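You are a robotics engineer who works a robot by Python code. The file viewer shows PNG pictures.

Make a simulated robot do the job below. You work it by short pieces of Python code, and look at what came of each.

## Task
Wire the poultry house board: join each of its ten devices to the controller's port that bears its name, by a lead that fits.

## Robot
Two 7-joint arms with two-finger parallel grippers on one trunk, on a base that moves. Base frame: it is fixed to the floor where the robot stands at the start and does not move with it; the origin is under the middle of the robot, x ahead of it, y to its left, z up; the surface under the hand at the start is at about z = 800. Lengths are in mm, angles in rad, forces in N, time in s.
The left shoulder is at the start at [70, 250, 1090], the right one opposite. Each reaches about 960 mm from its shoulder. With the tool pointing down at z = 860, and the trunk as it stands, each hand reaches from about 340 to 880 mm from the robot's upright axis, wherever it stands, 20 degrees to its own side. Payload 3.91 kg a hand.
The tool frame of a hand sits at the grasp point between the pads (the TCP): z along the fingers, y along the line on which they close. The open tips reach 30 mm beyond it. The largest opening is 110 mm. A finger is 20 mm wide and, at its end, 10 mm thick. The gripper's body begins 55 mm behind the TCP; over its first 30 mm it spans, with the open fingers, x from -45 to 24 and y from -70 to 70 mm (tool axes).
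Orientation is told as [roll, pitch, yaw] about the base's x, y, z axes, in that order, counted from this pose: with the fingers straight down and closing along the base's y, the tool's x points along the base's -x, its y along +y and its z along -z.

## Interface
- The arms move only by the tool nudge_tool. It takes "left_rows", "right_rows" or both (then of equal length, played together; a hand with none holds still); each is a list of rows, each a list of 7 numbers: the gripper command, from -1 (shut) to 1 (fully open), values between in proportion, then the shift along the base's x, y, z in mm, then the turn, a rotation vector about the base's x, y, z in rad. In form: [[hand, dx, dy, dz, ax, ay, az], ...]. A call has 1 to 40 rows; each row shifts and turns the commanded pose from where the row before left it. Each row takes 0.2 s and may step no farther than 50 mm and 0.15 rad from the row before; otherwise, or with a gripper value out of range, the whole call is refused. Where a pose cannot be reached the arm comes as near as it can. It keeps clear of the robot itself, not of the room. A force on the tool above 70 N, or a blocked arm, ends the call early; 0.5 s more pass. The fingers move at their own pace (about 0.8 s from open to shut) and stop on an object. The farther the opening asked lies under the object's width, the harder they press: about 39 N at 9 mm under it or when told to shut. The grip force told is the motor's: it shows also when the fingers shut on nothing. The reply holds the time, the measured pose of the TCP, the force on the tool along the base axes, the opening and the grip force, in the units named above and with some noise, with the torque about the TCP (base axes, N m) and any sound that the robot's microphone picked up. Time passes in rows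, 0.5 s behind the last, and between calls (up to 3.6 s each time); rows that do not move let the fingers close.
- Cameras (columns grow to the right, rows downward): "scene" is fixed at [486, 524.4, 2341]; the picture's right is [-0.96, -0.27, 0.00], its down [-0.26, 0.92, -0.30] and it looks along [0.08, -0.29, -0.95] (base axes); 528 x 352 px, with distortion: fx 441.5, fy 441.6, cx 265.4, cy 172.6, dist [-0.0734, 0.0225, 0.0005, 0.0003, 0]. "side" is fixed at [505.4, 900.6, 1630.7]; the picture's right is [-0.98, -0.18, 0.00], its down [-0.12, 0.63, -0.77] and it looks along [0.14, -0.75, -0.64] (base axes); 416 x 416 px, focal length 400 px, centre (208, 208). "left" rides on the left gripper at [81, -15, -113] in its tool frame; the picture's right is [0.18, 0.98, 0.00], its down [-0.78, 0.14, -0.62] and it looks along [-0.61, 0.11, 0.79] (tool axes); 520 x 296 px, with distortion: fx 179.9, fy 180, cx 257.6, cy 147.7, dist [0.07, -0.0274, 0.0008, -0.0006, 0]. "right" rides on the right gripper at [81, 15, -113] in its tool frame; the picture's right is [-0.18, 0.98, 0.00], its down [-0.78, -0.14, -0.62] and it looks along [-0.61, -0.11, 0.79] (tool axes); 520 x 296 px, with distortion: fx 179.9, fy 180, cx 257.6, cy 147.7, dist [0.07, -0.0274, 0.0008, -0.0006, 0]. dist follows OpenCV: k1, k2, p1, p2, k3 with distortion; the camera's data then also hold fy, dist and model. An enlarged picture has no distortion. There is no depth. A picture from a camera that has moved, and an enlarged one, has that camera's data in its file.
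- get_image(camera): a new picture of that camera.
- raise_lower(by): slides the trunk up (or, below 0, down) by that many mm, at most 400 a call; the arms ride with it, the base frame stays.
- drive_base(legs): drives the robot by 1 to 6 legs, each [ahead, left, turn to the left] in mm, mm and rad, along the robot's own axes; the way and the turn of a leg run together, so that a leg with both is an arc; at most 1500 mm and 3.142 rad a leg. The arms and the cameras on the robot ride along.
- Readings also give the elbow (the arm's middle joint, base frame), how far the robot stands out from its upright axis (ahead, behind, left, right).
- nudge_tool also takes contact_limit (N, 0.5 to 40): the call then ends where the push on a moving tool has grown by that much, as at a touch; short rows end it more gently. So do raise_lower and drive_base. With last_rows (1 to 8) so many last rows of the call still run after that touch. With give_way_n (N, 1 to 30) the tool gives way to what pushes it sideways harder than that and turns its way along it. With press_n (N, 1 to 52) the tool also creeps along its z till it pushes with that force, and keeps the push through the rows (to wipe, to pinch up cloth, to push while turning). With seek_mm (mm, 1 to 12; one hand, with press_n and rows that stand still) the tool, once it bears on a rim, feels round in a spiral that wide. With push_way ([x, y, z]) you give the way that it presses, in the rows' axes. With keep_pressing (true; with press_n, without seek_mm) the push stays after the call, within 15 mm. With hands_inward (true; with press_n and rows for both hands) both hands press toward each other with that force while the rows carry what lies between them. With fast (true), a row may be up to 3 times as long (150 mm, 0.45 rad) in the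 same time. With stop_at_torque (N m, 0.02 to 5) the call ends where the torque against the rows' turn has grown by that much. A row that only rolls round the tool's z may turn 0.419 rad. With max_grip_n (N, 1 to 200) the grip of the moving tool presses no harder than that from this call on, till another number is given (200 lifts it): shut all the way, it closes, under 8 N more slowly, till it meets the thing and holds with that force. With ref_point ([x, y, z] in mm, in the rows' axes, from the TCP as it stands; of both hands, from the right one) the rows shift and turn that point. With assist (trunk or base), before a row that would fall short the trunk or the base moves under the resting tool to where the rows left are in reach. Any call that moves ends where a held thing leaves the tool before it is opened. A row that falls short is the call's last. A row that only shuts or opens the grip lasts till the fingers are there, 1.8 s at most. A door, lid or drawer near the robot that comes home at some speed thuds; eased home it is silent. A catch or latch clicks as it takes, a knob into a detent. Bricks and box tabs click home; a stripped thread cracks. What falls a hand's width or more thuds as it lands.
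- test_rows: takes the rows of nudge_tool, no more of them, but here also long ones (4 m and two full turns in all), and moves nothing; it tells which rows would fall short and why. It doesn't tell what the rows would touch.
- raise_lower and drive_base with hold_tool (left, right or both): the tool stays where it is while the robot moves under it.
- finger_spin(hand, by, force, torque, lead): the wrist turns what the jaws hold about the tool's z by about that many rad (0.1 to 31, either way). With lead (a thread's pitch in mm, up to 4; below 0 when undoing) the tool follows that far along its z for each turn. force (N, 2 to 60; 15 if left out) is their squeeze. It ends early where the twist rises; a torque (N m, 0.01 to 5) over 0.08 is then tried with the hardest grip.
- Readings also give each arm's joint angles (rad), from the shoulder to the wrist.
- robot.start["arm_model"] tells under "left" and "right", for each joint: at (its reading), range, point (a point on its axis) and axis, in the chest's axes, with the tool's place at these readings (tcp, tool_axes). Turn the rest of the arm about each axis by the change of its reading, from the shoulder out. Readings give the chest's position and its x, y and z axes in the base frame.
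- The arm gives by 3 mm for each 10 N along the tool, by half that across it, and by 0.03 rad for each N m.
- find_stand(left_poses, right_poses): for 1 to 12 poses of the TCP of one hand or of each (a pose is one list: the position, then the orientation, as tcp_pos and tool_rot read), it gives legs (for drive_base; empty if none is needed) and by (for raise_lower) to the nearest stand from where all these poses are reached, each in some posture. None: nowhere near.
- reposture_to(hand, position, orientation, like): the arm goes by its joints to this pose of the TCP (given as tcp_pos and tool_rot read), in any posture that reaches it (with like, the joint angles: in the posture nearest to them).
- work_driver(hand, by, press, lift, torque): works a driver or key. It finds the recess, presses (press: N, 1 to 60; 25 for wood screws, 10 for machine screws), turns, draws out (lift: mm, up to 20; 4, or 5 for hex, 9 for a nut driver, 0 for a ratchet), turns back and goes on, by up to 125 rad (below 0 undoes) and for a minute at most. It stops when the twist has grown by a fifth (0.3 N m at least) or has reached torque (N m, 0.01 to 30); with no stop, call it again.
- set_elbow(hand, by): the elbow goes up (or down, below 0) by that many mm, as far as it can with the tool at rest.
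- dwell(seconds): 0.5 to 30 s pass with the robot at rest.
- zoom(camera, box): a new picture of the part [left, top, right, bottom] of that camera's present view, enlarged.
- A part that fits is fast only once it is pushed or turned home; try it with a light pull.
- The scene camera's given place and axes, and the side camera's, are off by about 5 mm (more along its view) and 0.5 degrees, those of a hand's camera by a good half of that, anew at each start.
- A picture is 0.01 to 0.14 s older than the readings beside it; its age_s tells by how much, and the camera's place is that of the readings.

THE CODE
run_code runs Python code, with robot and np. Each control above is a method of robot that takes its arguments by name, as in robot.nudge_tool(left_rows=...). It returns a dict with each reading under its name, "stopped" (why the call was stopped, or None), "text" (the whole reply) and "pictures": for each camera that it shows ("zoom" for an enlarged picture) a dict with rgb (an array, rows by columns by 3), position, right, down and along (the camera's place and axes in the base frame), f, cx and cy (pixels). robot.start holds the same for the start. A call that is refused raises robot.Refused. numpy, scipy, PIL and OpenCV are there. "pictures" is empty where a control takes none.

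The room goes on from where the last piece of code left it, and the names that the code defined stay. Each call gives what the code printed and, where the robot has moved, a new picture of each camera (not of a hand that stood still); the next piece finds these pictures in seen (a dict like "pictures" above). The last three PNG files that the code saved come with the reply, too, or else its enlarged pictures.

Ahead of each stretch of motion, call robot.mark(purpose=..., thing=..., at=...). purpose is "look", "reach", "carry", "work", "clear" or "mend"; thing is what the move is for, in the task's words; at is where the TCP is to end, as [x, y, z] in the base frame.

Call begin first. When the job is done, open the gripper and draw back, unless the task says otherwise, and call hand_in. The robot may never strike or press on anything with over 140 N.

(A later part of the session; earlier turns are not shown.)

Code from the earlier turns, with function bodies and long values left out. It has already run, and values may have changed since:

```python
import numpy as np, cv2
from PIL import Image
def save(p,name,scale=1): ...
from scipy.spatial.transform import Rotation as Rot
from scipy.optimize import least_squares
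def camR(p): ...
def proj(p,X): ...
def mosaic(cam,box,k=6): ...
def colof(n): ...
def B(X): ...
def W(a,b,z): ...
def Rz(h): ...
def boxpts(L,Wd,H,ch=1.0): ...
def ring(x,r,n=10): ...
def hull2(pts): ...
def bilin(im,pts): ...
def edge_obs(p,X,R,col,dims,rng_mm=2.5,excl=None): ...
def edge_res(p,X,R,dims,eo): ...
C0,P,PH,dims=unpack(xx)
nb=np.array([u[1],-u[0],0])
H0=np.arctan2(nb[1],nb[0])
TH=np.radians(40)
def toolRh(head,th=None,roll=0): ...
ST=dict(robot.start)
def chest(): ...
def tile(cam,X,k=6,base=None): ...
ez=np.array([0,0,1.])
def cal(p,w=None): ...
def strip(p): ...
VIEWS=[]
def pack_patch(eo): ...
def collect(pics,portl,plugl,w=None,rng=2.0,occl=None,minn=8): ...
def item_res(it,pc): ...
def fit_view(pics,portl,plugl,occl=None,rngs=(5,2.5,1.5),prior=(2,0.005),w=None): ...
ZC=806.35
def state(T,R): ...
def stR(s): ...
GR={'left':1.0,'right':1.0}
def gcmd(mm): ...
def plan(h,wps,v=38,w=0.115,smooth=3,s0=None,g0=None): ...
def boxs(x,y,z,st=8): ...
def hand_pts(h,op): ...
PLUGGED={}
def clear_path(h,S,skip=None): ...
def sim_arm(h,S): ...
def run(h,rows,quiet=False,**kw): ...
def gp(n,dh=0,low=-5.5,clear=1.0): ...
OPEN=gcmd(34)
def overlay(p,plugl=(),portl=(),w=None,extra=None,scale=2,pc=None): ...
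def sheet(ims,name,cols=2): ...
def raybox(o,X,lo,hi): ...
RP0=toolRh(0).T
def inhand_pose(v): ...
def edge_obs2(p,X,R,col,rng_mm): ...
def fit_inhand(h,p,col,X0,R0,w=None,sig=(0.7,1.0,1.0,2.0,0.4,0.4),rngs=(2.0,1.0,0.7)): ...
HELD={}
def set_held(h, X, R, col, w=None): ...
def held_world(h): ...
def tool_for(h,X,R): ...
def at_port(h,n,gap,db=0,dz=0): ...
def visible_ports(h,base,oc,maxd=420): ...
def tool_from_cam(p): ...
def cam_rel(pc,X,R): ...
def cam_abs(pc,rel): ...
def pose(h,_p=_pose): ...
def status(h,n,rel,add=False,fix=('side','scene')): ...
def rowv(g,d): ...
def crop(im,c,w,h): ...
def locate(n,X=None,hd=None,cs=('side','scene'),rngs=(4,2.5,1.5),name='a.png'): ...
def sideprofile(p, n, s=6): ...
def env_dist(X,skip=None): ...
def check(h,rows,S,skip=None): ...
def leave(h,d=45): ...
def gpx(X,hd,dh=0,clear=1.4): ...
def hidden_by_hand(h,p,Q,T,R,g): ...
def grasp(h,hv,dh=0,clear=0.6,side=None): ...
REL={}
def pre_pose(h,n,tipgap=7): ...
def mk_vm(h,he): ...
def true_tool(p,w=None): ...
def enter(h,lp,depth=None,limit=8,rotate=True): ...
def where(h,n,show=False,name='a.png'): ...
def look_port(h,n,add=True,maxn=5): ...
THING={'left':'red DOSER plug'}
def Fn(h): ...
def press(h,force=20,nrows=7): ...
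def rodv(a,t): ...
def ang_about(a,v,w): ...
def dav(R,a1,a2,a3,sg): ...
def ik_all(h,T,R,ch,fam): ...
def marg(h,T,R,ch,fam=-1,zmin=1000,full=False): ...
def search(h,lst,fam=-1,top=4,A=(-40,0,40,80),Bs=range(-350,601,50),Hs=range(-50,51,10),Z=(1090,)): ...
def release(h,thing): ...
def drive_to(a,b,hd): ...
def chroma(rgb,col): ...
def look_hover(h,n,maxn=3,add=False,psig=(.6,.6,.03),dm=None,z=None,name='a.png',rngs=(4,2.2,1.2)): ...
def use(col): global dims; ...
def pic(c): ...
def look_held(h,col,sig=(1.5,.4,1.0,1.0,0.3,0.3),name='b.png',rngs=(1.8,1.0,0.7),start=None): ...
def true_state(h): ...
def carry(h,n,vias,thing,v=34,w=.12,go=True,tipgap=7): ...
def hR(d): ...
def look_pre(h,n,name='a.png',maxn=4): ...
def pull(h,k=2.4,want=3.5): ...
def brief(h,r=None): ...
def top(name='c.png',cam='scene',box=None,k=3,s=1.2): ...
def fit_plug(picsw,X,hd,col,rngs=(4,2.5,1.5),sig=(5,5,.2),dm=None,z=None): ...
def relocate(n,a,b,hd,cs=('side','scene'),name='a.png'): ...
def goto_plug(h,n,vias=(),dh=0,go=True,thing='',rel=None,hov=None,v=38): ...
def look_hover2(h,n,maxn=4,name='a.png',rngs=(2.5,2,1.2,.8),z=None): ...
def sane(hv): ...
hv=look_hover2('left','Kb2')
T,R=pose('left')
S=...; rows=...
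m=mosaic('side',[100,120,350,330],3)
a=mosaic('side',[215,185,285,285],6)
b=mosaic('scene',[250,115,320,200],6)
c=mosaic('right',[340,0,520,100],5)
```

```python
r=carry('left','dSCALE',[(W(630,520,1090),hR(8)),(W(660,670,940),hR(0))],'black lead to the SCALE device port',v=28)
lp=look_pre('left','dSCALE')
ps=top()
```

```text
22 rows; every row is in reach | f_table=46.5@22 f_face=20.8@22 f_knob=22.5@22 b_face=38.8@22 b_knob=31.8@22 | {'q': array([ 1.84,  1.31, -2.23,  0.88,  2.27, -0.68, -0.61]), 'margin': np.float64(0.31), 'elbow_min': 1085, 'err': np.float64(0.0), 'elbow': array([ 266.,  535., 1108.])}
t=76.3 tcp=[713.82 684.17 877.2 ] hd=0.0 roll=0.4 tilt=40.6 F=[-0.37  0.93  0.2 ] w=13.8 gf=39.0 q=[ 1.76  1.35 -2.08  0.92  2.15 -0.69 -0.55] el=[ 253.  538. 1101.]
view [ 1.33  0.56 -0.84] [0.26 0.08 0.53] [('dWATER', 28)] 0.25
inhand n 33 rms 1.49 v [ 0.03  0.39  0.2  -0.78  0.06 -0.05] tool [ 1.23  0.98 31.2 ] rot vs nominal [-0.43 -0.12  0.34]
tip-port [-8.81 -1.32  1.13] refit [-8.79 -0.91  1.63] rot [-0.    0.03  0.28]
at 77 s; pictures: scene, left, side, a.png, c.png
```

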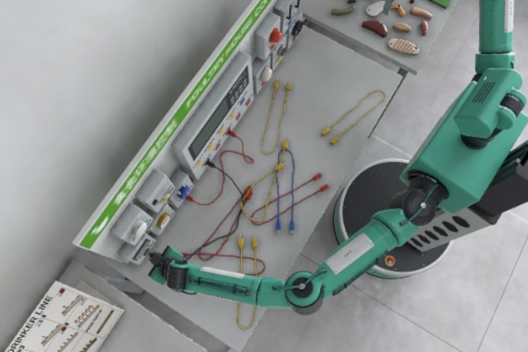

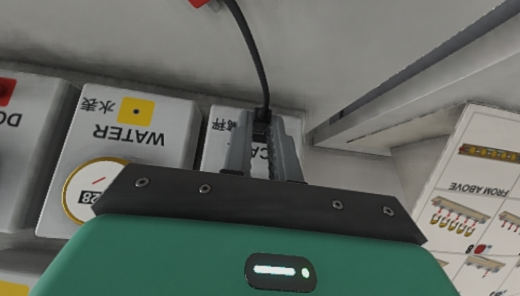

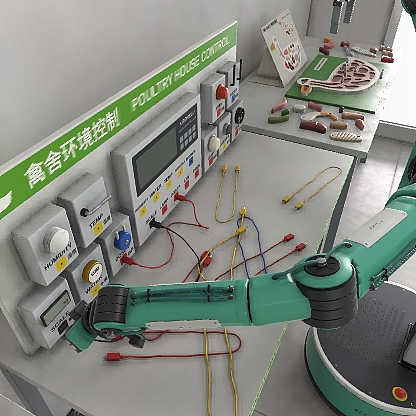

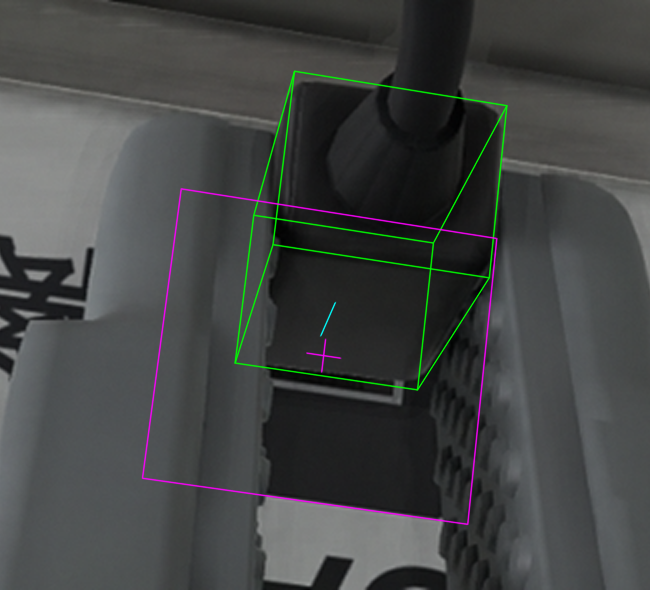

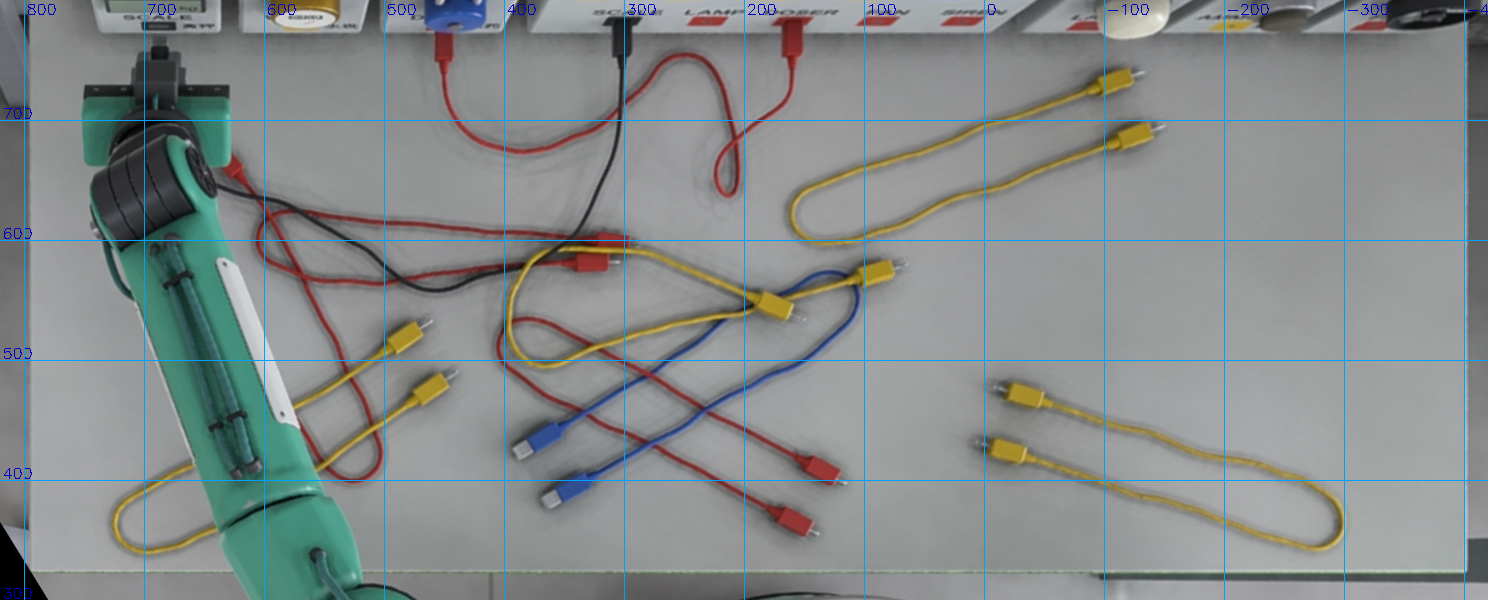

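```python
def insert(h,lp,tag=None,force=20):
    n=lp['n']; col=colof(n); r=enter(h,lp); wh=where(h,n,show=True)
    if wh['dtip'][0]<2.5 or np.hypot(*wh['dtip'][1:])>1.2:
        print('NOT IN'); return False,wh
    ok=press(h,force); print('snap',ok)
    if not ok: return False,where(h,n,show=True)
    f=pull(h); wh=where(h,n,show=True); PLUGGED[n]=tag
    return True,wh
ok,wh=insert('left',lp,'Kb')
```

```text
t=78.8 tcp=[725.73 685.79 876.8 ] hd=0.0 roll=0.5 tilt=40.5 F=[-0.69 -0.51 -0.2 ] w=13.8 gf=38.9 q=[ 1.72  1.3  -2.05  0.86  2.19 -0.7  -0.58] el=[ 270.  534. 1100.]
   !! ['stopped in row 9 (left hand): the force on the tool changed by as much as was asked; the commanded pose now li']
view [ 0.56  0.89 -1.92] [0.22 0.47 0.48] [('dWATER', 28)] 0.33
front-port [-5.57 -0.12  0.07] tip-port [ 3.43 -0.08  0.03] rot [0.22 0.22 0.27]
t=80.5 tcp=[731.17 687.13 876.2 ] hd=-0.2 roll=0.2 tilt=39.5 F=[-17.68  -5.45   0.5 ] w=13.8 gf=38.6 q=[ 1.69  1.26 -2.03  0.79  2.23 -0.74 -0.61] el=[ 286.  526. 1096.]
   !! ['heard: snap']
snap True
pulled 8.8 F [-0.2   2.54  0.6 ] None []
view [-0.03 -0.16 -0.19] [-0.19  0.42  0.21] [('dWATER', 28)] 0.11
front-port [-0.11 -0.04  0.12] tip-port [ 8.89 -0.02  0.09] rot [0.25 0.18 0.13]
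at 82 s; pictures: scene, left, side, a.png
```

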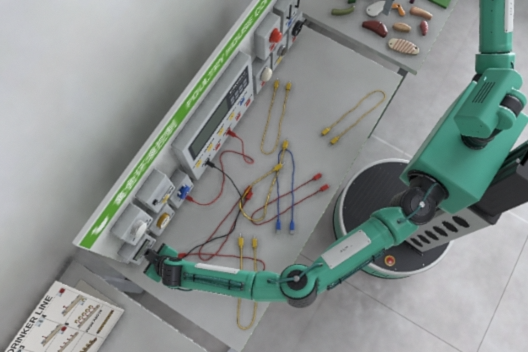

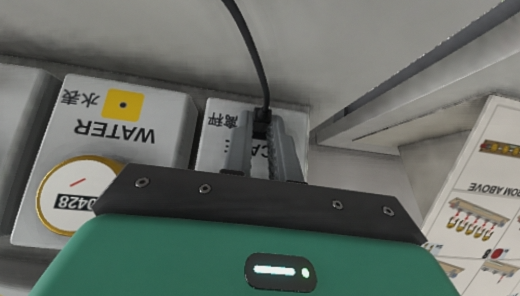

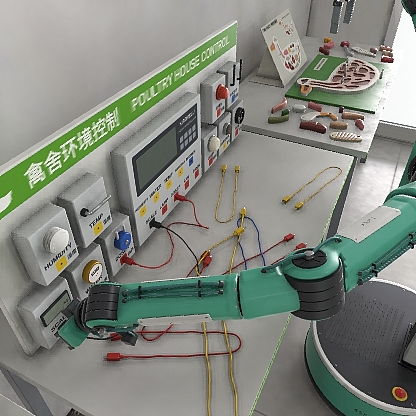

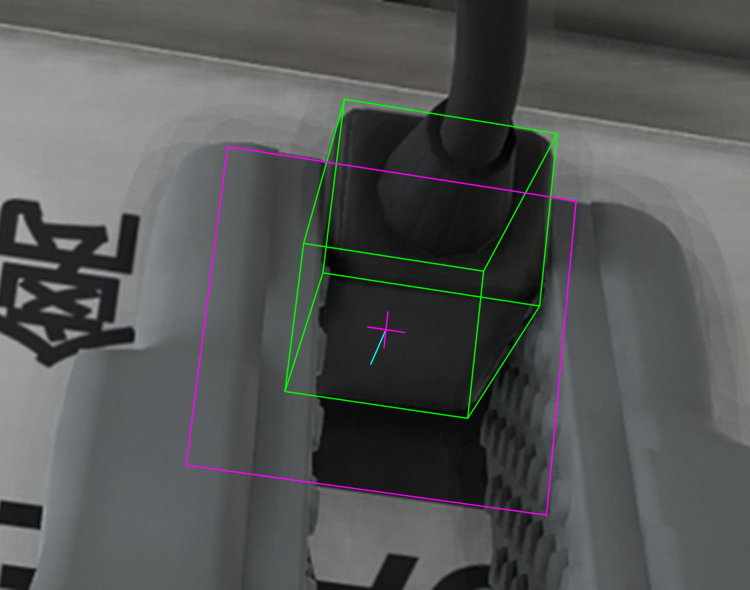

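```python
f=pull('left',k=2.0,want=3.0); wh=where('left','dSCALE')
a=mosaic('scene',[195,130,320,260],6); save(a,'a.png',1.6)
b=mosaic('side',[165,205,270,285],6); save(b,'b.png',1.6)
```

```text
pulled 1.6 F [ 3.56  3.2  -0.6 ] None []
view [ 0.1   0.15 -0.21] [-0.09  0.38  0.37] [('dWATER', 28)] 0.11
front-port [ 0.26 -0.17 -0.07] tip-port [ 9.26 -0.16 -0.05] rot [ 0.22 -0.08  0.05]
at 83 s; pictures: scene, side, a.png, b.png
```

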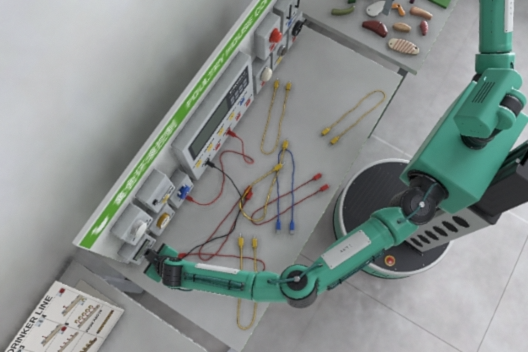

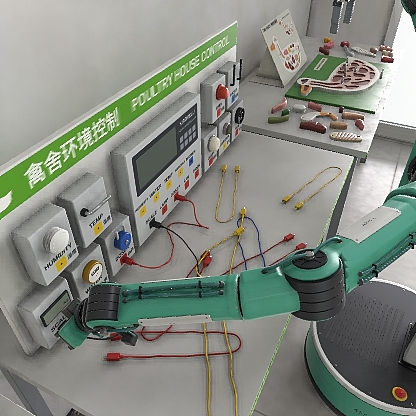

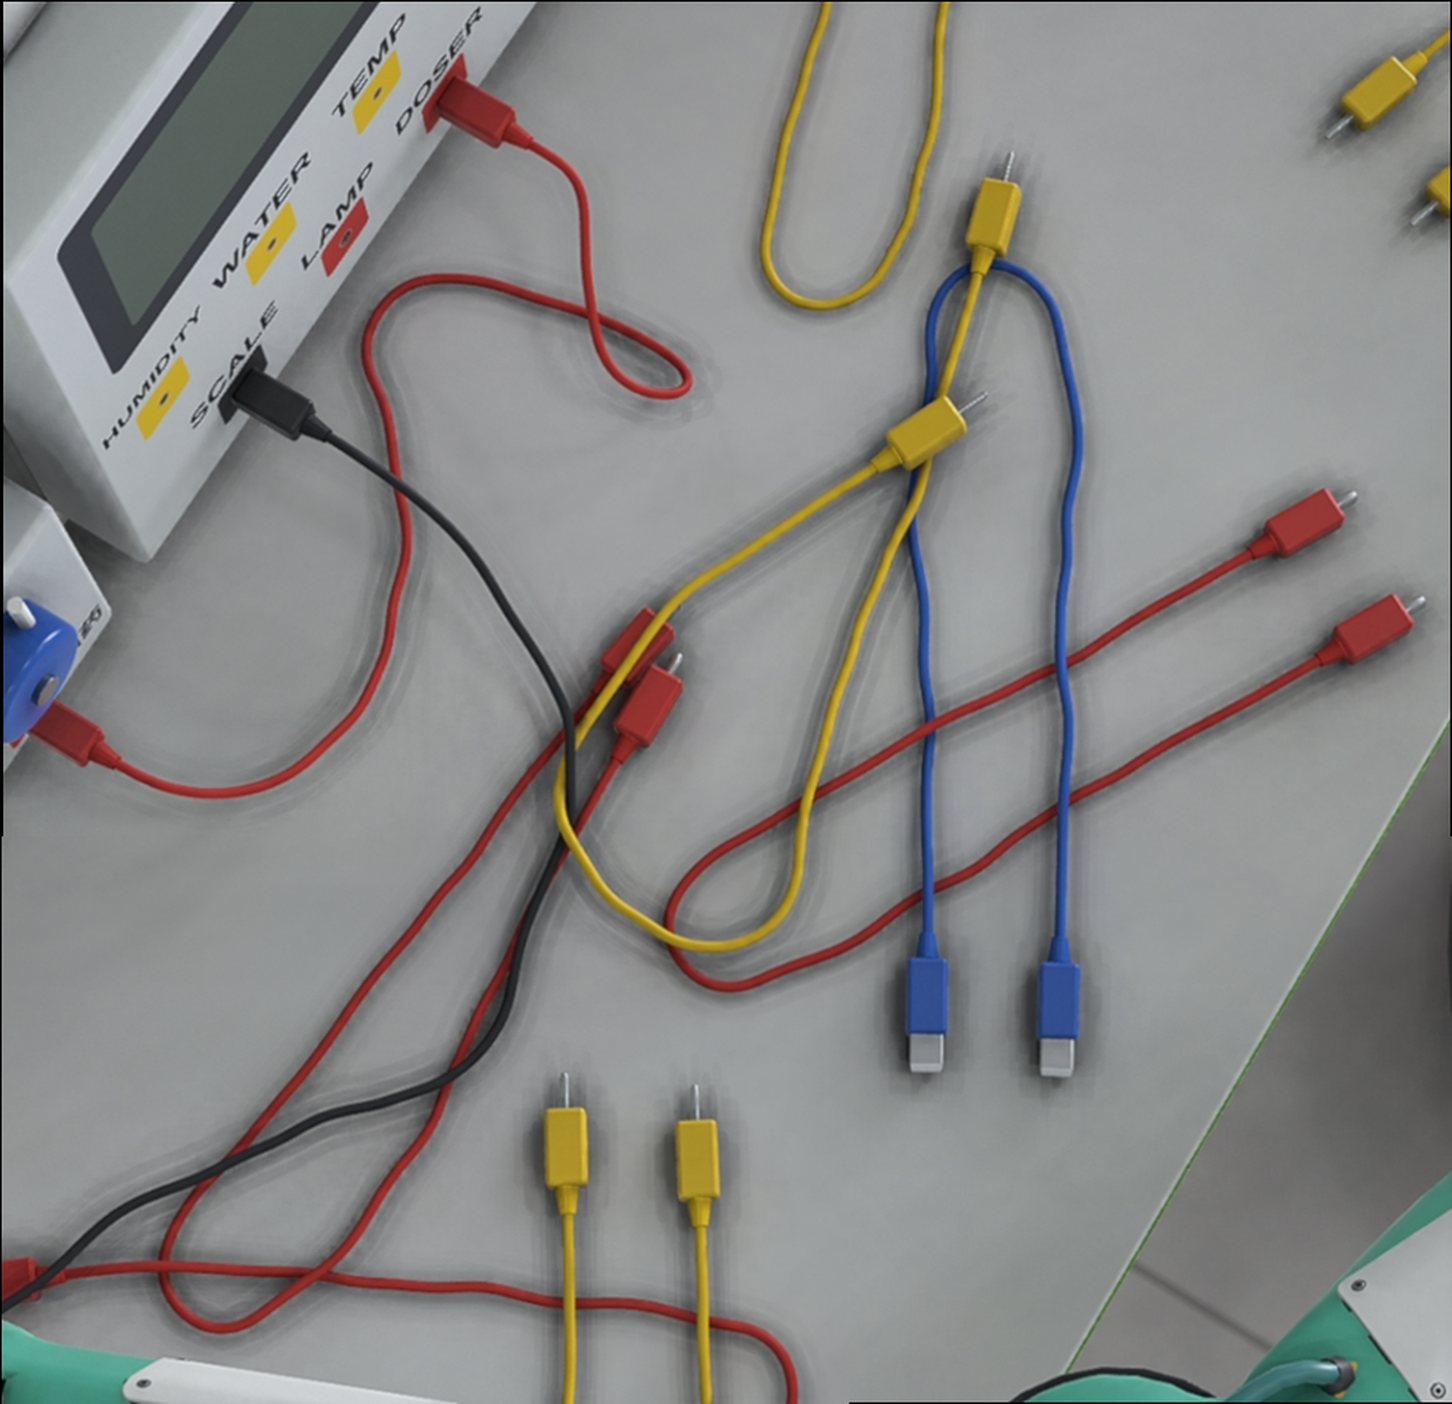

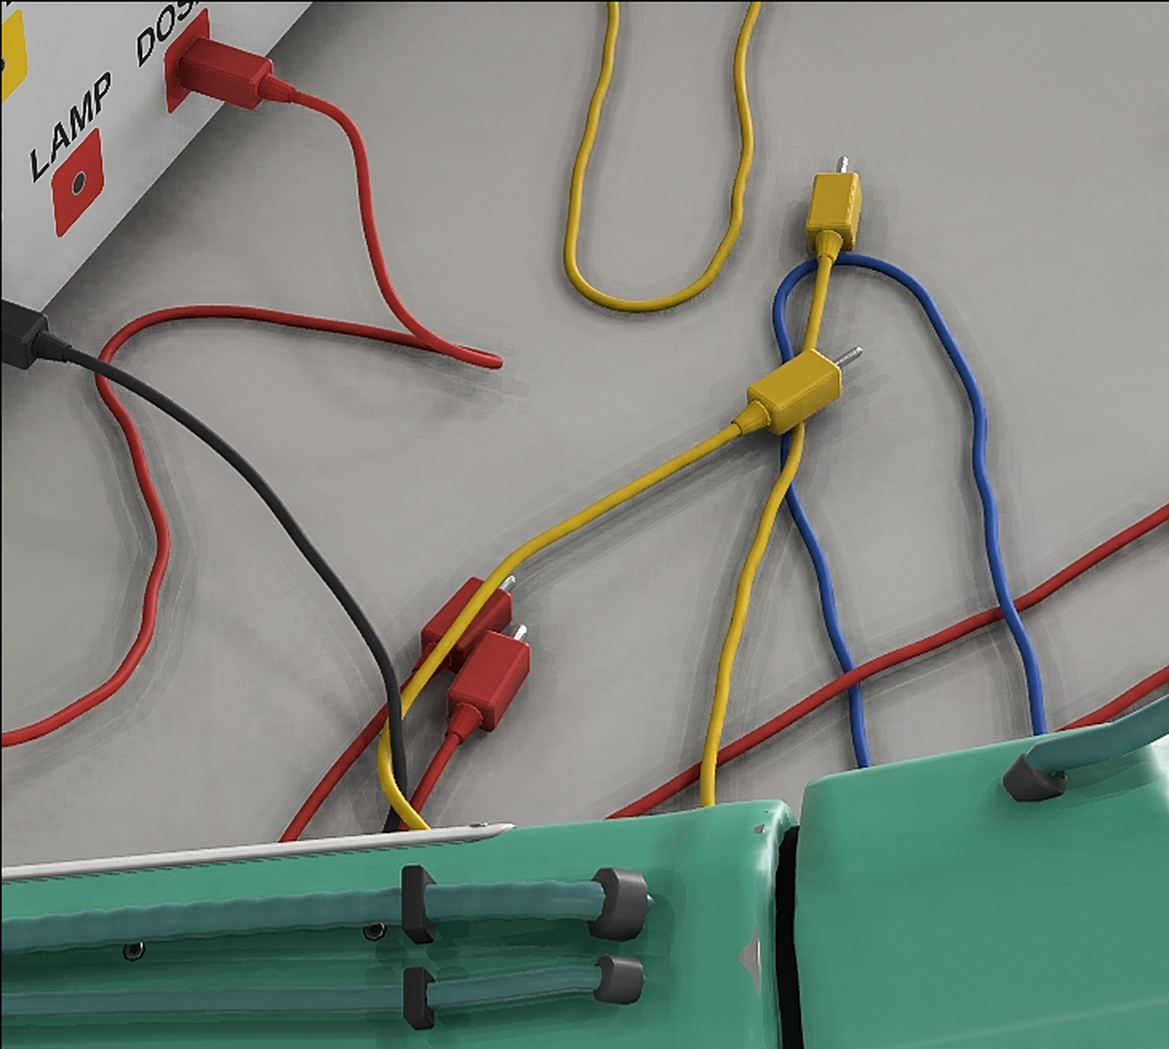

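```python
def RofE(hd,pitch=0,roll=0): return Rot.from_euler('ZYX',[hd,pitch,roll]).as_matrix()
def fit6(pcs,X,E,col,rngs=(4,3,2,1.3,1.0),sig=(8,8,8,.3,.2,.3),e2=False):
    v=np.r_[X,E]; v0=v.copy(); XR=lambda v:(v[:3],RofE(*v[3:]))
    for rg in rngs:
        EO=[(pc,edge_obs2(pc,*XR(v),col,min(rg,2.5)) if e2 else edge_obs(pc,*XR(v),col,dims,rg)) for pc in pcs]
        f=lambda v:np.concatenate([edge_res(pc,*XR(v),dims,eo) for pc,eo in EO]+[(v-v0)/np.array(sig)])
        s=least_squares(f,v,loss='cauchy' if rg<2.1 else 'soft_l1',x_scale=[1,1,1,.05,.05,.05]); v=s.x
    print('fit6',B(v[:3]),'hd,pitch,roll',np.degrees(v[3:]-[H0,0,0]),[len(eo) for _,eo in EO],np.sqrt(np.mean(s.fun**2)).round(2))
    return v[:3],v[3:]
def ports_w(h,maxn=4,maxd=900):
    base=pic(h); T,R=pose(h); g=ST[h+'_grip_width']/2; oc=lambda p,Q:hidden_by_hand(h,p,Q,T,R,g)
    vp=[m for m in visible_ports(h,base,oc,maxd) if np.linalg.norm(P[m]-base['position'])>110][:maxn]
    pics=[tile(h,P[m],6,base) for m in vp]; w,items,e=fit_view(pics,vp,[],occl=oc,prior=(1.,.0015),rngs=(4,2,1.2))
    print('view',h,w[:3],w[3:]*1e3,[i[2] for i in items],e and round(e,2)); return w,base
def locate6(n,a,b,z,hd,pitch=0,roll=0,cs=('side','scene'),name='a.png',**k):
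    X=W(a,b,z); ps=[tile(c,X,6) for c in cs]; ws=[ports_w(c)[0] if c in('left','right') else None for c in cs]
    pcs=[cal(p,w) for p,w in zip(ps,ws)]
    X,E=fit6(pcs,X,np.radians([hd,pitch,roll])+[H0,0,0],colof(n),**k)
    sheet([crop(overlay(p,extra=[(X,RofE(*E),colof(n))],scale=3,pc=pc),proj(pc,X)*3,560,440) for p,pc in zip(ps,pcs)],name,3 if len(cs)==3 else 2)
    P[n]=X; PH[n]=E[0]; PE[n]=E; return X,E
PE={}; use('y')
locate6('Y3c',545,175,811,-112,cs=('side','scene','right'))
```

```text
view right [-1.22 -1.73  1.87] [ 0.75  2.21 -1.34] ['dFAN', 'dAMM', 'dFAN', 'dAMM', 'cMODEM', 'cSIREN', 'cMODEM', 'cSIREN'] 0.35
fit6 [547.96 182.58 812.15] hd,pitch,roll [-114.99   -3.92   -0.34] [37, 28, 40] 0.27
at 83 s; pictures: a.png
```

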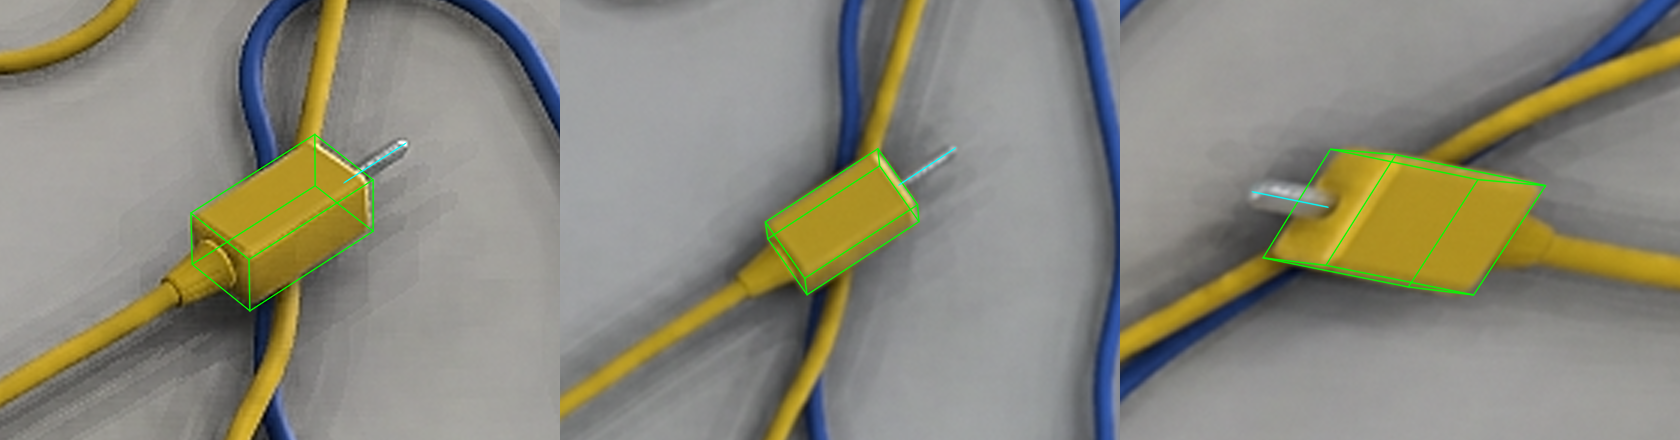

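```python
def gp6(X,E,dh=0,clear=0.6,th=None,fwd=0):
    th=TH if th is None else th
    Rp=Rz(np.radians(dh))@RofE(*E); R=Rp@toolRh(0,th)
    tip=X+Rp@np.array([-5.5+fwd+10*np.cos(th),0,-dims[2]/2+clear+10*np.sin(th)]); return tip-30*R[:,2],R
def Eof(n): return PE.get(n,np.array([PH[n],0,0]))
def goto_plug(h,n,vias=(),dh=0,go=True,thing='',rel=None,hov=None,v=38,op=None):
    op=OPEN if op is None else op
    T,R=gp6(P[n],Eof(n),dh,1.4); Th=T+(ez*45 if hov is None else hov)
    wps=([leave(h)] if rel else [])+[(a[0],a[1],op,*a[2:]) for a in vias]+[(Th+ez*30,R,op),(Th,R,op,18)]
    rows,S=plan(h,wps,g0=OPEN if rel else None,v=v); check(h,rows,S,rel); print('at grasp',{k:v[0] for k,v in clear_path(h,[np.r_[state(T,R),op]]).items() if v[0]<40},'margin',round(marg(h,T,R,chest()),2))
    if go:
        if rel: release(h,THING[h])
        robot.mark(purpose='reach',thing=thing,at=T.tolist()); return run(h,rows)
def hover6(h,n,flat=True,psig=(.6,.6,.3,1.5,.5,.5),maxn=3,name='a.png',rngs=(4,2.5,1.5,1.0),add=False):
    base=pic(h); T,R=pose(h); g=ST[h+'_grip_width']/2; col=colof(n)
    oc=lambda p,Q:hidden_by_hand(h,p,Q,T,R,g)
    vp=[m for m in visible_ports(h,base,oc,700) if np.linalg.norm(P[m]-base['position'])>110][:maxn]
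    pp=tile(h,P[n],6,base); pics=[tile(h,P[m],6,base) for m in vp]
    ps=np.array(psig,float); ps[3:]=np.radians(ps[3:])
    if flat: ps[[2,4,5]]=[.05,.001,.001]
    v0=np.r_[np.zeros(6),P[n],Eof(n)]; v=v0.copy(); sg=np.r_[1.1,1.1,1.1,.0016,.0016,.0016,ps]
    XR=lambda v:(v[6:9],RofE(*v[9:]))
    for rg in rngs:
        items=collect(pics,vp,[],v[:6],rg,oc); eo=edge_obs(cal(pp,v[:6]),*XR(v),col,dims,rg)
        def f(v):
            r=np.concatenate([item_res(it,cal(it[0],v[:6]))/1.5 for it in items]+[edge_res(cal(pp,v[:6]),*XR(v),dims,eo)/2.5])
            return np.r_[np.sign(r)*np.sqrt(2*(np.sqrt(1+r*r)-1)) if rg>2 else np.sign(r)*np.sqrt(np.log1p(r*r)),(v-v0)/sg]
        s=least_squares(f,v,x_scale=sg); v=s.x
    w=v[:6]; X,Rp=XR(v); Tt,Rt=true_tool(pp,w); er=edge_res(cal(pp,w),X,Rp,dims,eo)
    print('hover',n,'w',w[:3],w[3:]*1e3,[i[2] for i in items],len(eo),'edge px',np.median(abs(er)).round(2),'plug moved',B(X-P[n]),np.degrees(v[9:]-v0[9:]),'true-read',B(Tt-T))
    if add: VIEWS.append(dict(cam=h,items=items+[(strip(pp),'plug',n,eo)],w=w))
    Image.fromarray(overlay(pp,extra=[(X,Rp,col)],w=w,scale=1.5)[:,80:700]).save(name)
    return dict(X=X,E=v[9:],T=Tt,R=Rt,w=w,n=n,err=np.median(abs(er)),cnt=len(eo))
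def sane(hv): return np.linalg.norm(hv['w'][:3])<3.5 and np.linalg.norm(hv['w'][3:])<0.006 and hv['err']<1.3 and hv['cnt']>15 and np.linalg.norm(hv['X']-P[hv['n']])<2.5
def grasp6(h,hv,dh=0,clear=0.6,fwd=0,side=0):
    T,R=gp6(hv['X'],hv['E'],dh,clear,fwd=fwd); T=T+R[:,1]*side; s0=state(hv['T'],hv['R'])
    rows,S=plan(h,[(T+ez*16,R,GR[h],16),(T,R,GR[h],10)],s0=s0)
    c=clear_path(h,S); print({k:v for k,v in c.items() if v[0]<20})
    return run(h,rows+[rowv(GR[h],0*nb),rowv(-1,0*nb)])
r=goto_plug('left','Y3c',vias=[(W(640,520,1000),hR(-40))],rel='dSCALE',thing='yellow lead for humidity, first plug')
hv=hover6('left','Y3c',flat=False)
```

```text
24 rows; every row is in reach | f_table=45.9@0 f_face=5.0@0 f_knob=12.2@0 b_face=23.0@0 b_knob=16.1@0 | {'q': array([ 1.77,  1.18, -2.02,  1.72,  2.41, -1.25, -1.62]), 'margin': np.float64(0.45), 'elbow_min': 1097, 'err': np.float64(0.0), 'elbow': array([ 312.,  512., 1116.])}
at grasp {'f_table': 7.3, 'b_table': 27.4} margin 0.54
t=89.6 tcp=[551.28 200.11 881.1 ] hd=-115.0 roll=-0.4 tilt=44.1 F=[-0.51  0.69 -0.1 ] w=33.8 gf=0.1 q=[ 1.75  1.2  -1.98  1.75  2.39 -1.25 -1.6 ] el=[ 306.  517. 1114.]
hover Y3c w [-0.21 -1.05 -1.04] [-0.44  0.4  -0.29] ['cMODEM', 'cSIREN'] 30 edge px 1.53 plug moved [0.16 0.05 0.07] [-0.42  0.02 -0.38] true-read [ 1.32 -2.28  0.11]
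at 90 s; pictures: scene, left, side, a.png
```

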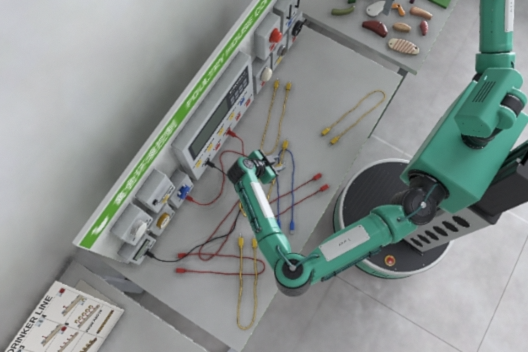

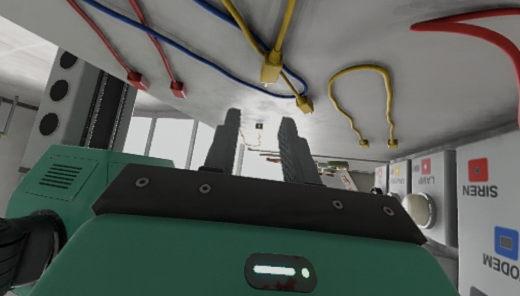

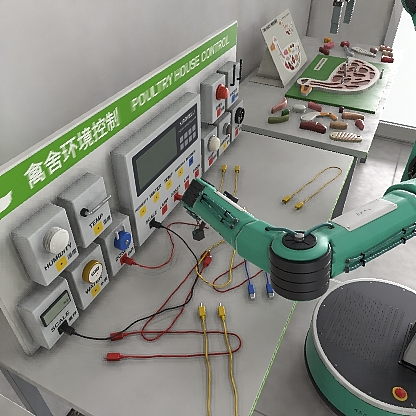

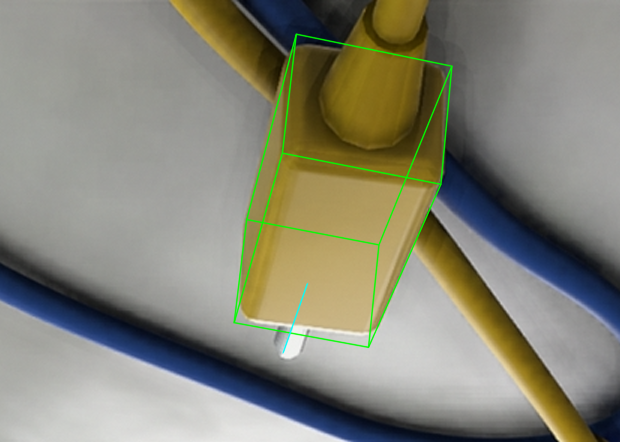

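```python
r=grasp6('left',hv,clear=1.0); ph=look_held('left','y',sig=(1.2,.4,1.2,2.0,.3,.3))
```

```text
{'f_table': (6.7, 6)}
t=92.2 tcp=[557.07 200.61 835.7 ] hd=-115.7 roll=-0.7 tilt=43.8 F=[0.26 0.18 0.1 ] w=13.8 gf=39.4 q=[ 1.67  1.16 -2.01  1.69  2.39 -1.2  -1.69] el=[ 319.  509. 1101.]
inhand n 21 rms 0.82 v [-1.    0.1  -0.99  4.17 -0.08  0.07] tool [ 1.72 -0.44 28.5 ] rot vs nominal [-0.    4.16 -0.05]
held: rel [  2.62 -23.4  154.66] plug centre from fingertip centre (fwd,side,up) [-2.38  0.1  -1.37] rot [ 0.07  4.17 -0.08] tilt 43.85 z-ZC 8.18
at 92 s; pictures: scene, left, side, b.png
```

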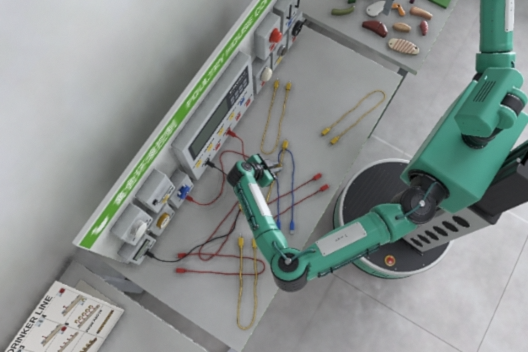

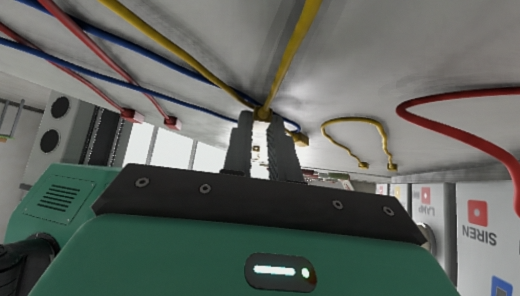

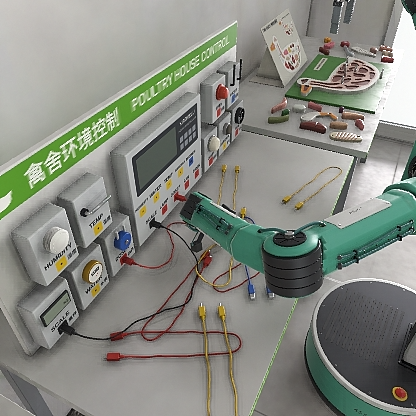

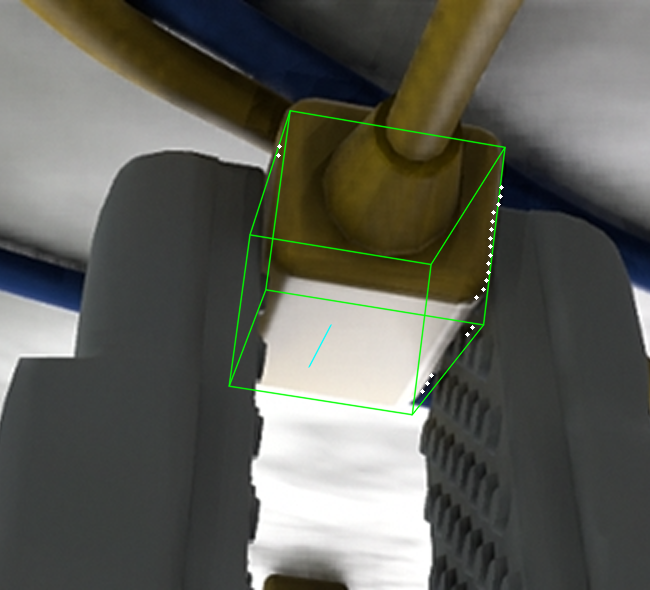

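```python
def edge_obs2(p,X,R,col,rng_mm):
    bp=boxpts(*dims); L=dims[0]
    uv=proj(p,X+bp@R.T); poly,idx=hull2(uv); c=poly.mean(0); pxmm=p['f']/((X-p['position'])@camR(p)[:,2])
    f=cv2.GaussianBlur(p['rgb'].astype(np.float32),(0,0),0.9)
    ch=[np.sqrt(f[...,k]+8)/4 for k in range(3)]+([] if col=='k' else [cv2.GaussianBlur(chroma(p['rgb'],col),(0,0),0.9)*1.2])
    op=[hull2(proj(p,X+np.vstack([ring(-L/2,4.5),ring(-L/2-10,3.0),ring(-L/2-25,3.2)])@R.T))[0].astype(np.float32)]
    out=[]; ts=np.arange(-rng_mm*pxmm,rng_mm*pxmm,0.5)
    for i in range(len(poly)):
        j=(i+1)%len(poly); e=poly[j]-poly[i]; ln=np.linalg.norm(e)
        if np.linalg.norm(bp[idx[i]]-bp[idx[j]])<4 or ln<3: continue
        nn=np.array([e[1],-e[0]])/ln; nn*=np.sign(nn@((poly[i]+poly[j])/2-c))
        for s in np.linspace(.1,.9,max(2,int(ln/pxmm/0.7))):
            q=poly[i]+s*e
            if any(cv2.pointPolygonTest(o,(float(q[0]),float(q[1])),True)>-1 for o in op): continue
            if not(3<q[0]<p['rgb'].shape[1]-3 and 3<q[1]<p['rgb'].shape[0]-3): continue
            pts=q+ts[:,None]*nn+np.array([-1.5,0,1.5])[:,None,None]*e/ln
            v=np.array([bilin(c_,pts).mean(0) for c_ in ch]); g=np.linalg.norm(v[:,2:]-v[:,:-2],axis=0); m=np.argmax(g*(1-.3*(ts[1:-1]/ts[-1])**2))
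            if m==0 or m==len(g)-1 or g[m]<0.04: continue
            den=g[m-1]-2*g[m]+g[m+1]; t=ts[m+1]+0.5*np.clip(0.5*(g[m-1]-g[m+1])/den if den<0 else 0,-1,1)
            out.append((idx[i],idx[j],s,nn,q+t*nn,pxmm))
    return out
ph=look_held('left','y',sig=(1.0,.4,1.2,1.5,.3,.3),start=np.array([2.3,0,30.3]),name='c.png')
T,R=pose('left')
HELD['left']['R']=RP0
r=carry('left','cHUM',[(T+ez*70,R,22),(W(620,300,975),hR(-35))],'yellow lead to the controller HUMIDITY port',v=28,tipgap=42)
ph=look_held('left','y',sig=(1.0,.4,1.2,1.5,.3,.3),start=HELD['left']['x'])
```

```text
inhand n 49 rms 0.56 v [-2.39 -0.09 -0.05  0.79 -0.19 -0.03] tool [ 3.18 -0.63 27.79] rot vs nominal [-0.11  0.78 -0.16]
held: rel [  2.7  -24.12 153.19] plug centre from fingertip centre (fwd,side,up) [-3.96 -0.09 -1.76] rot [-0.03  0.79 -0.19] tilt 43.85 z-ZC 7.68
24 rows; every row is in reach | f_table=8.6@0 f_face=58.1@24 b_table=28.8@0 | {'q': array([ 2.01,  1.36, -2.04,  1.89,  1.17, -0.96,  0.78]), 'margin': np.float64(0.46), 'elbow_min': 1103, 'err': np.float64(0.0), 'elbow': array([ 244.,  544., 1128.])}
t=97.4 tcp=[680.35 350.88 958.6 ] hd=-0.3 roll=-0.1 tilt=39.8 F=[ 0.38 -0.62 -0.7 ] w=13.9 gf=39.4 q=[ 1.99  1.37 -2.01  1.89  1.18 -0.96  0.76] el=[ 239.  547. 1126.]
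inhand n 47 rms 0.67 v [-0.93  0.04  0.42  1.84  0.53 -0.1 ] tool [ 3.4  -1.67 28.65] rot vs nominal [-0.07  1.76  0.54]
held: rel [  2.81 -23.88 152.2 ] plug centre from fingertip centre (fwd,side,up) [-4.89 -0.05 -1.34] rot [-0.1   1.84  0.53] tilt 39.9 z-ZC 128.64
at 97 s; pictures: scene, left, side, c.png, b.png
```

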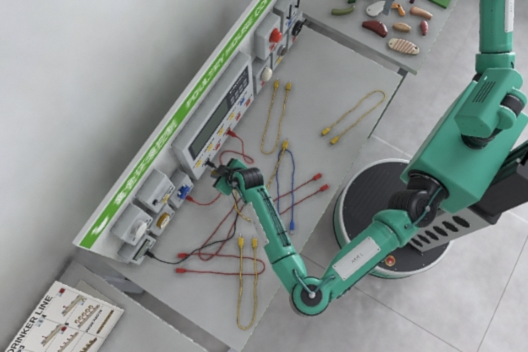

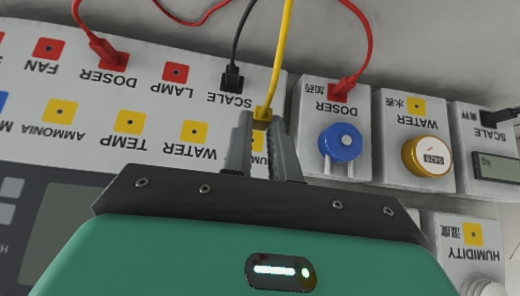

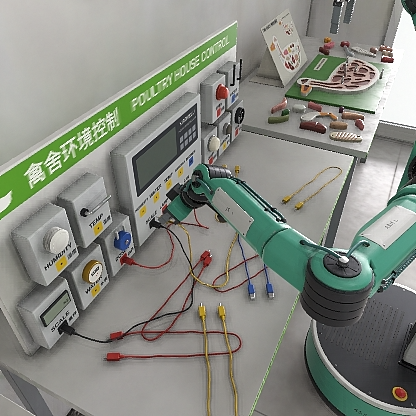

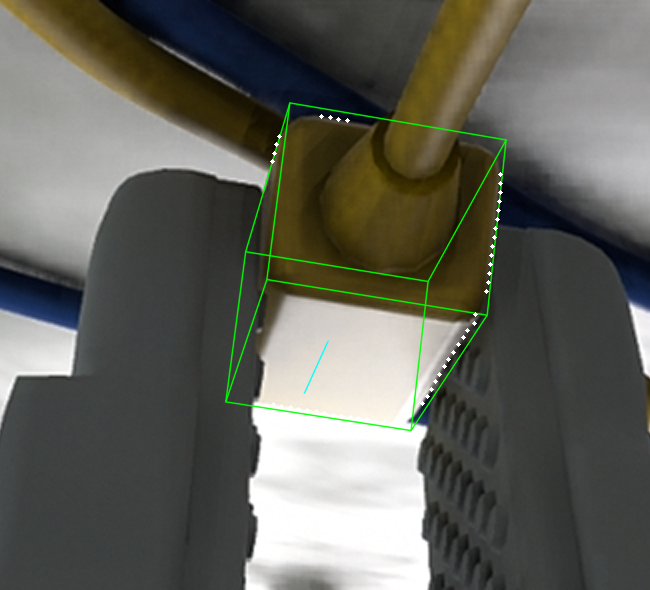

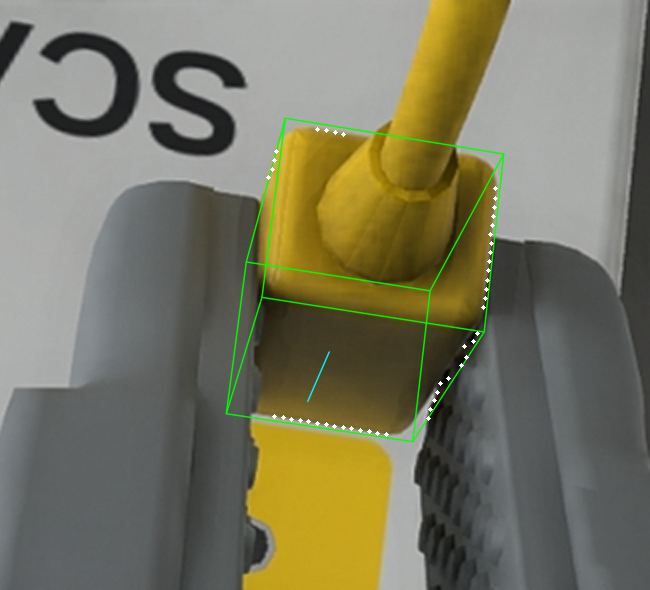

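```python
def cross_check(h,name='a.png',w=None):
    if w is None: w,_=ports_w(h,3,420)
    pc=cal(pic(h),w); X,R=cam_abs(pc,REL[h]); col=HELD[h]['col']; ims=[]; T,Rt=true_tool(pic(h),w)
    for c in('side','scene'):
        s=tile(c,X,6); sc=5 if c=='scene' else 4; o=overlay(s,extra=[(X,R,col)],scale=sc); pcs=cal(s)
        for y in(7,17):
            q=proj(pcs,T+np.array([[-10,y,0],[-10,y,30],[10,y,30],[10,y,0]])@Rt.T); cv2.polylines(o,[((q+.5)*sc).astype(np.int32)],False,(255,0,0),1)
        cc=proj(pcs,X+R[:,0]*8)*sc; ims+=[crop(o,cc,520,400),crop(overlay(s,scale=sc),cc,520,400)]
    sheet(ims,name,2); return X,R,w
X,R,w=cross_check('left')
```

```text
view left [-0.22  0.49 -0.72] [0.34 1.73 0.18] ['cWATER', 'cTEMP', 'cLAMP'] 0.23
at 97 s; pictures: a.png
```

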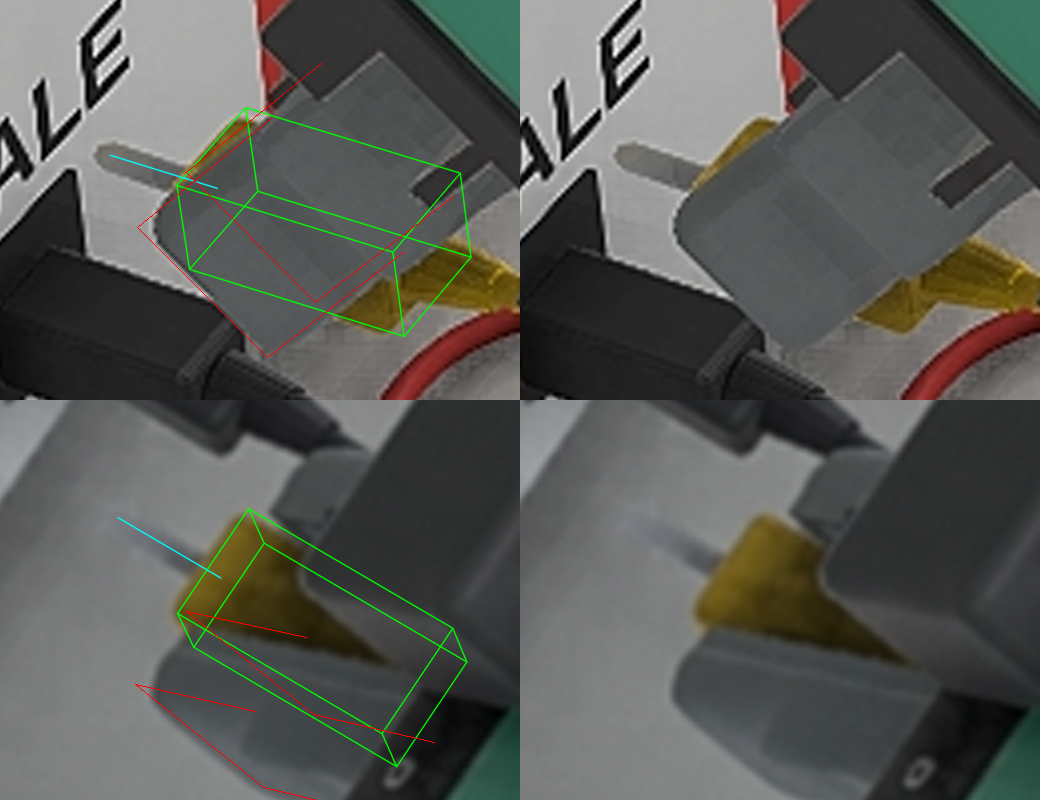

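```python
def tip2tool(fwd,up): return RP0@np.array([fwd,0,up])+[0,0,30]
ph=look_held('left','y',sig=(.15,.4,1.2,1.5,.2,.3),start=tip2tool(-3.5,-1.8))
w,_=ports_w('left',3,420); Tp,Rp=pre_pose('left','cHUM',6)
rows,S=plan('left',[(Tp,Rp,-1,14)],s0=state(*true_tool(pic('left'),w))); r=run('left',rows)
lp=look_pre('left','cHUM')
```

```text
inhand n 47 rms 0.79 v [-0.04  0.13 -0.05  1.4   0.22 -0.17] tool [ 2.7  -1.49 29.91] rot vs nominal [-0.13  1.32  0.23]
held: rel [  2.87 -24.09 153.64] plug centre from fingertip centre (fwd,side,up) [-3.54  0.13 -1.85] rot [-0.17  1.4   0.22] tilt 39.9 z-ZC 128.13
view left [-0.22  0.49 -0.72] [0.33 1.75 0.19] ['cWATER', 'cTEMP', 'cLAMP'] 0.23
t=98.8 tcp=[713.44 349.69 958.9 ] hd=0.2 roll=0.2 tilt=41.3 F=[-0.91  0.26  0.2 ] w=13.9 gf=38.4 q=[ 1.99  1.3  -2.04  1.8   1.18 -0.91  0.77] el=[ 264.  534. 1131.]
view [ 1.04 -0.1  -0.33] [ 0.67 -0.04 -3.21] [('cWATER', 28), ('cTEMP', 28), ('cLAMP', 28), ('cAMM', 28)] 0.35
inhand n 48 rms 0.72 v [-0.09 -0.04  0.06 -0.08  0.14 -0.09] tool [ 3.56  0.19 29.69] rot vs nominal [-0.32  1.38  0.26]
tip-port [-6.53  1.28 -0.42] refit [-6.62  1.31 -0.32] rot [-0.06  0.14  0.28]
at 99 s; pictures: scene, left, side, b.png, a.png
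```

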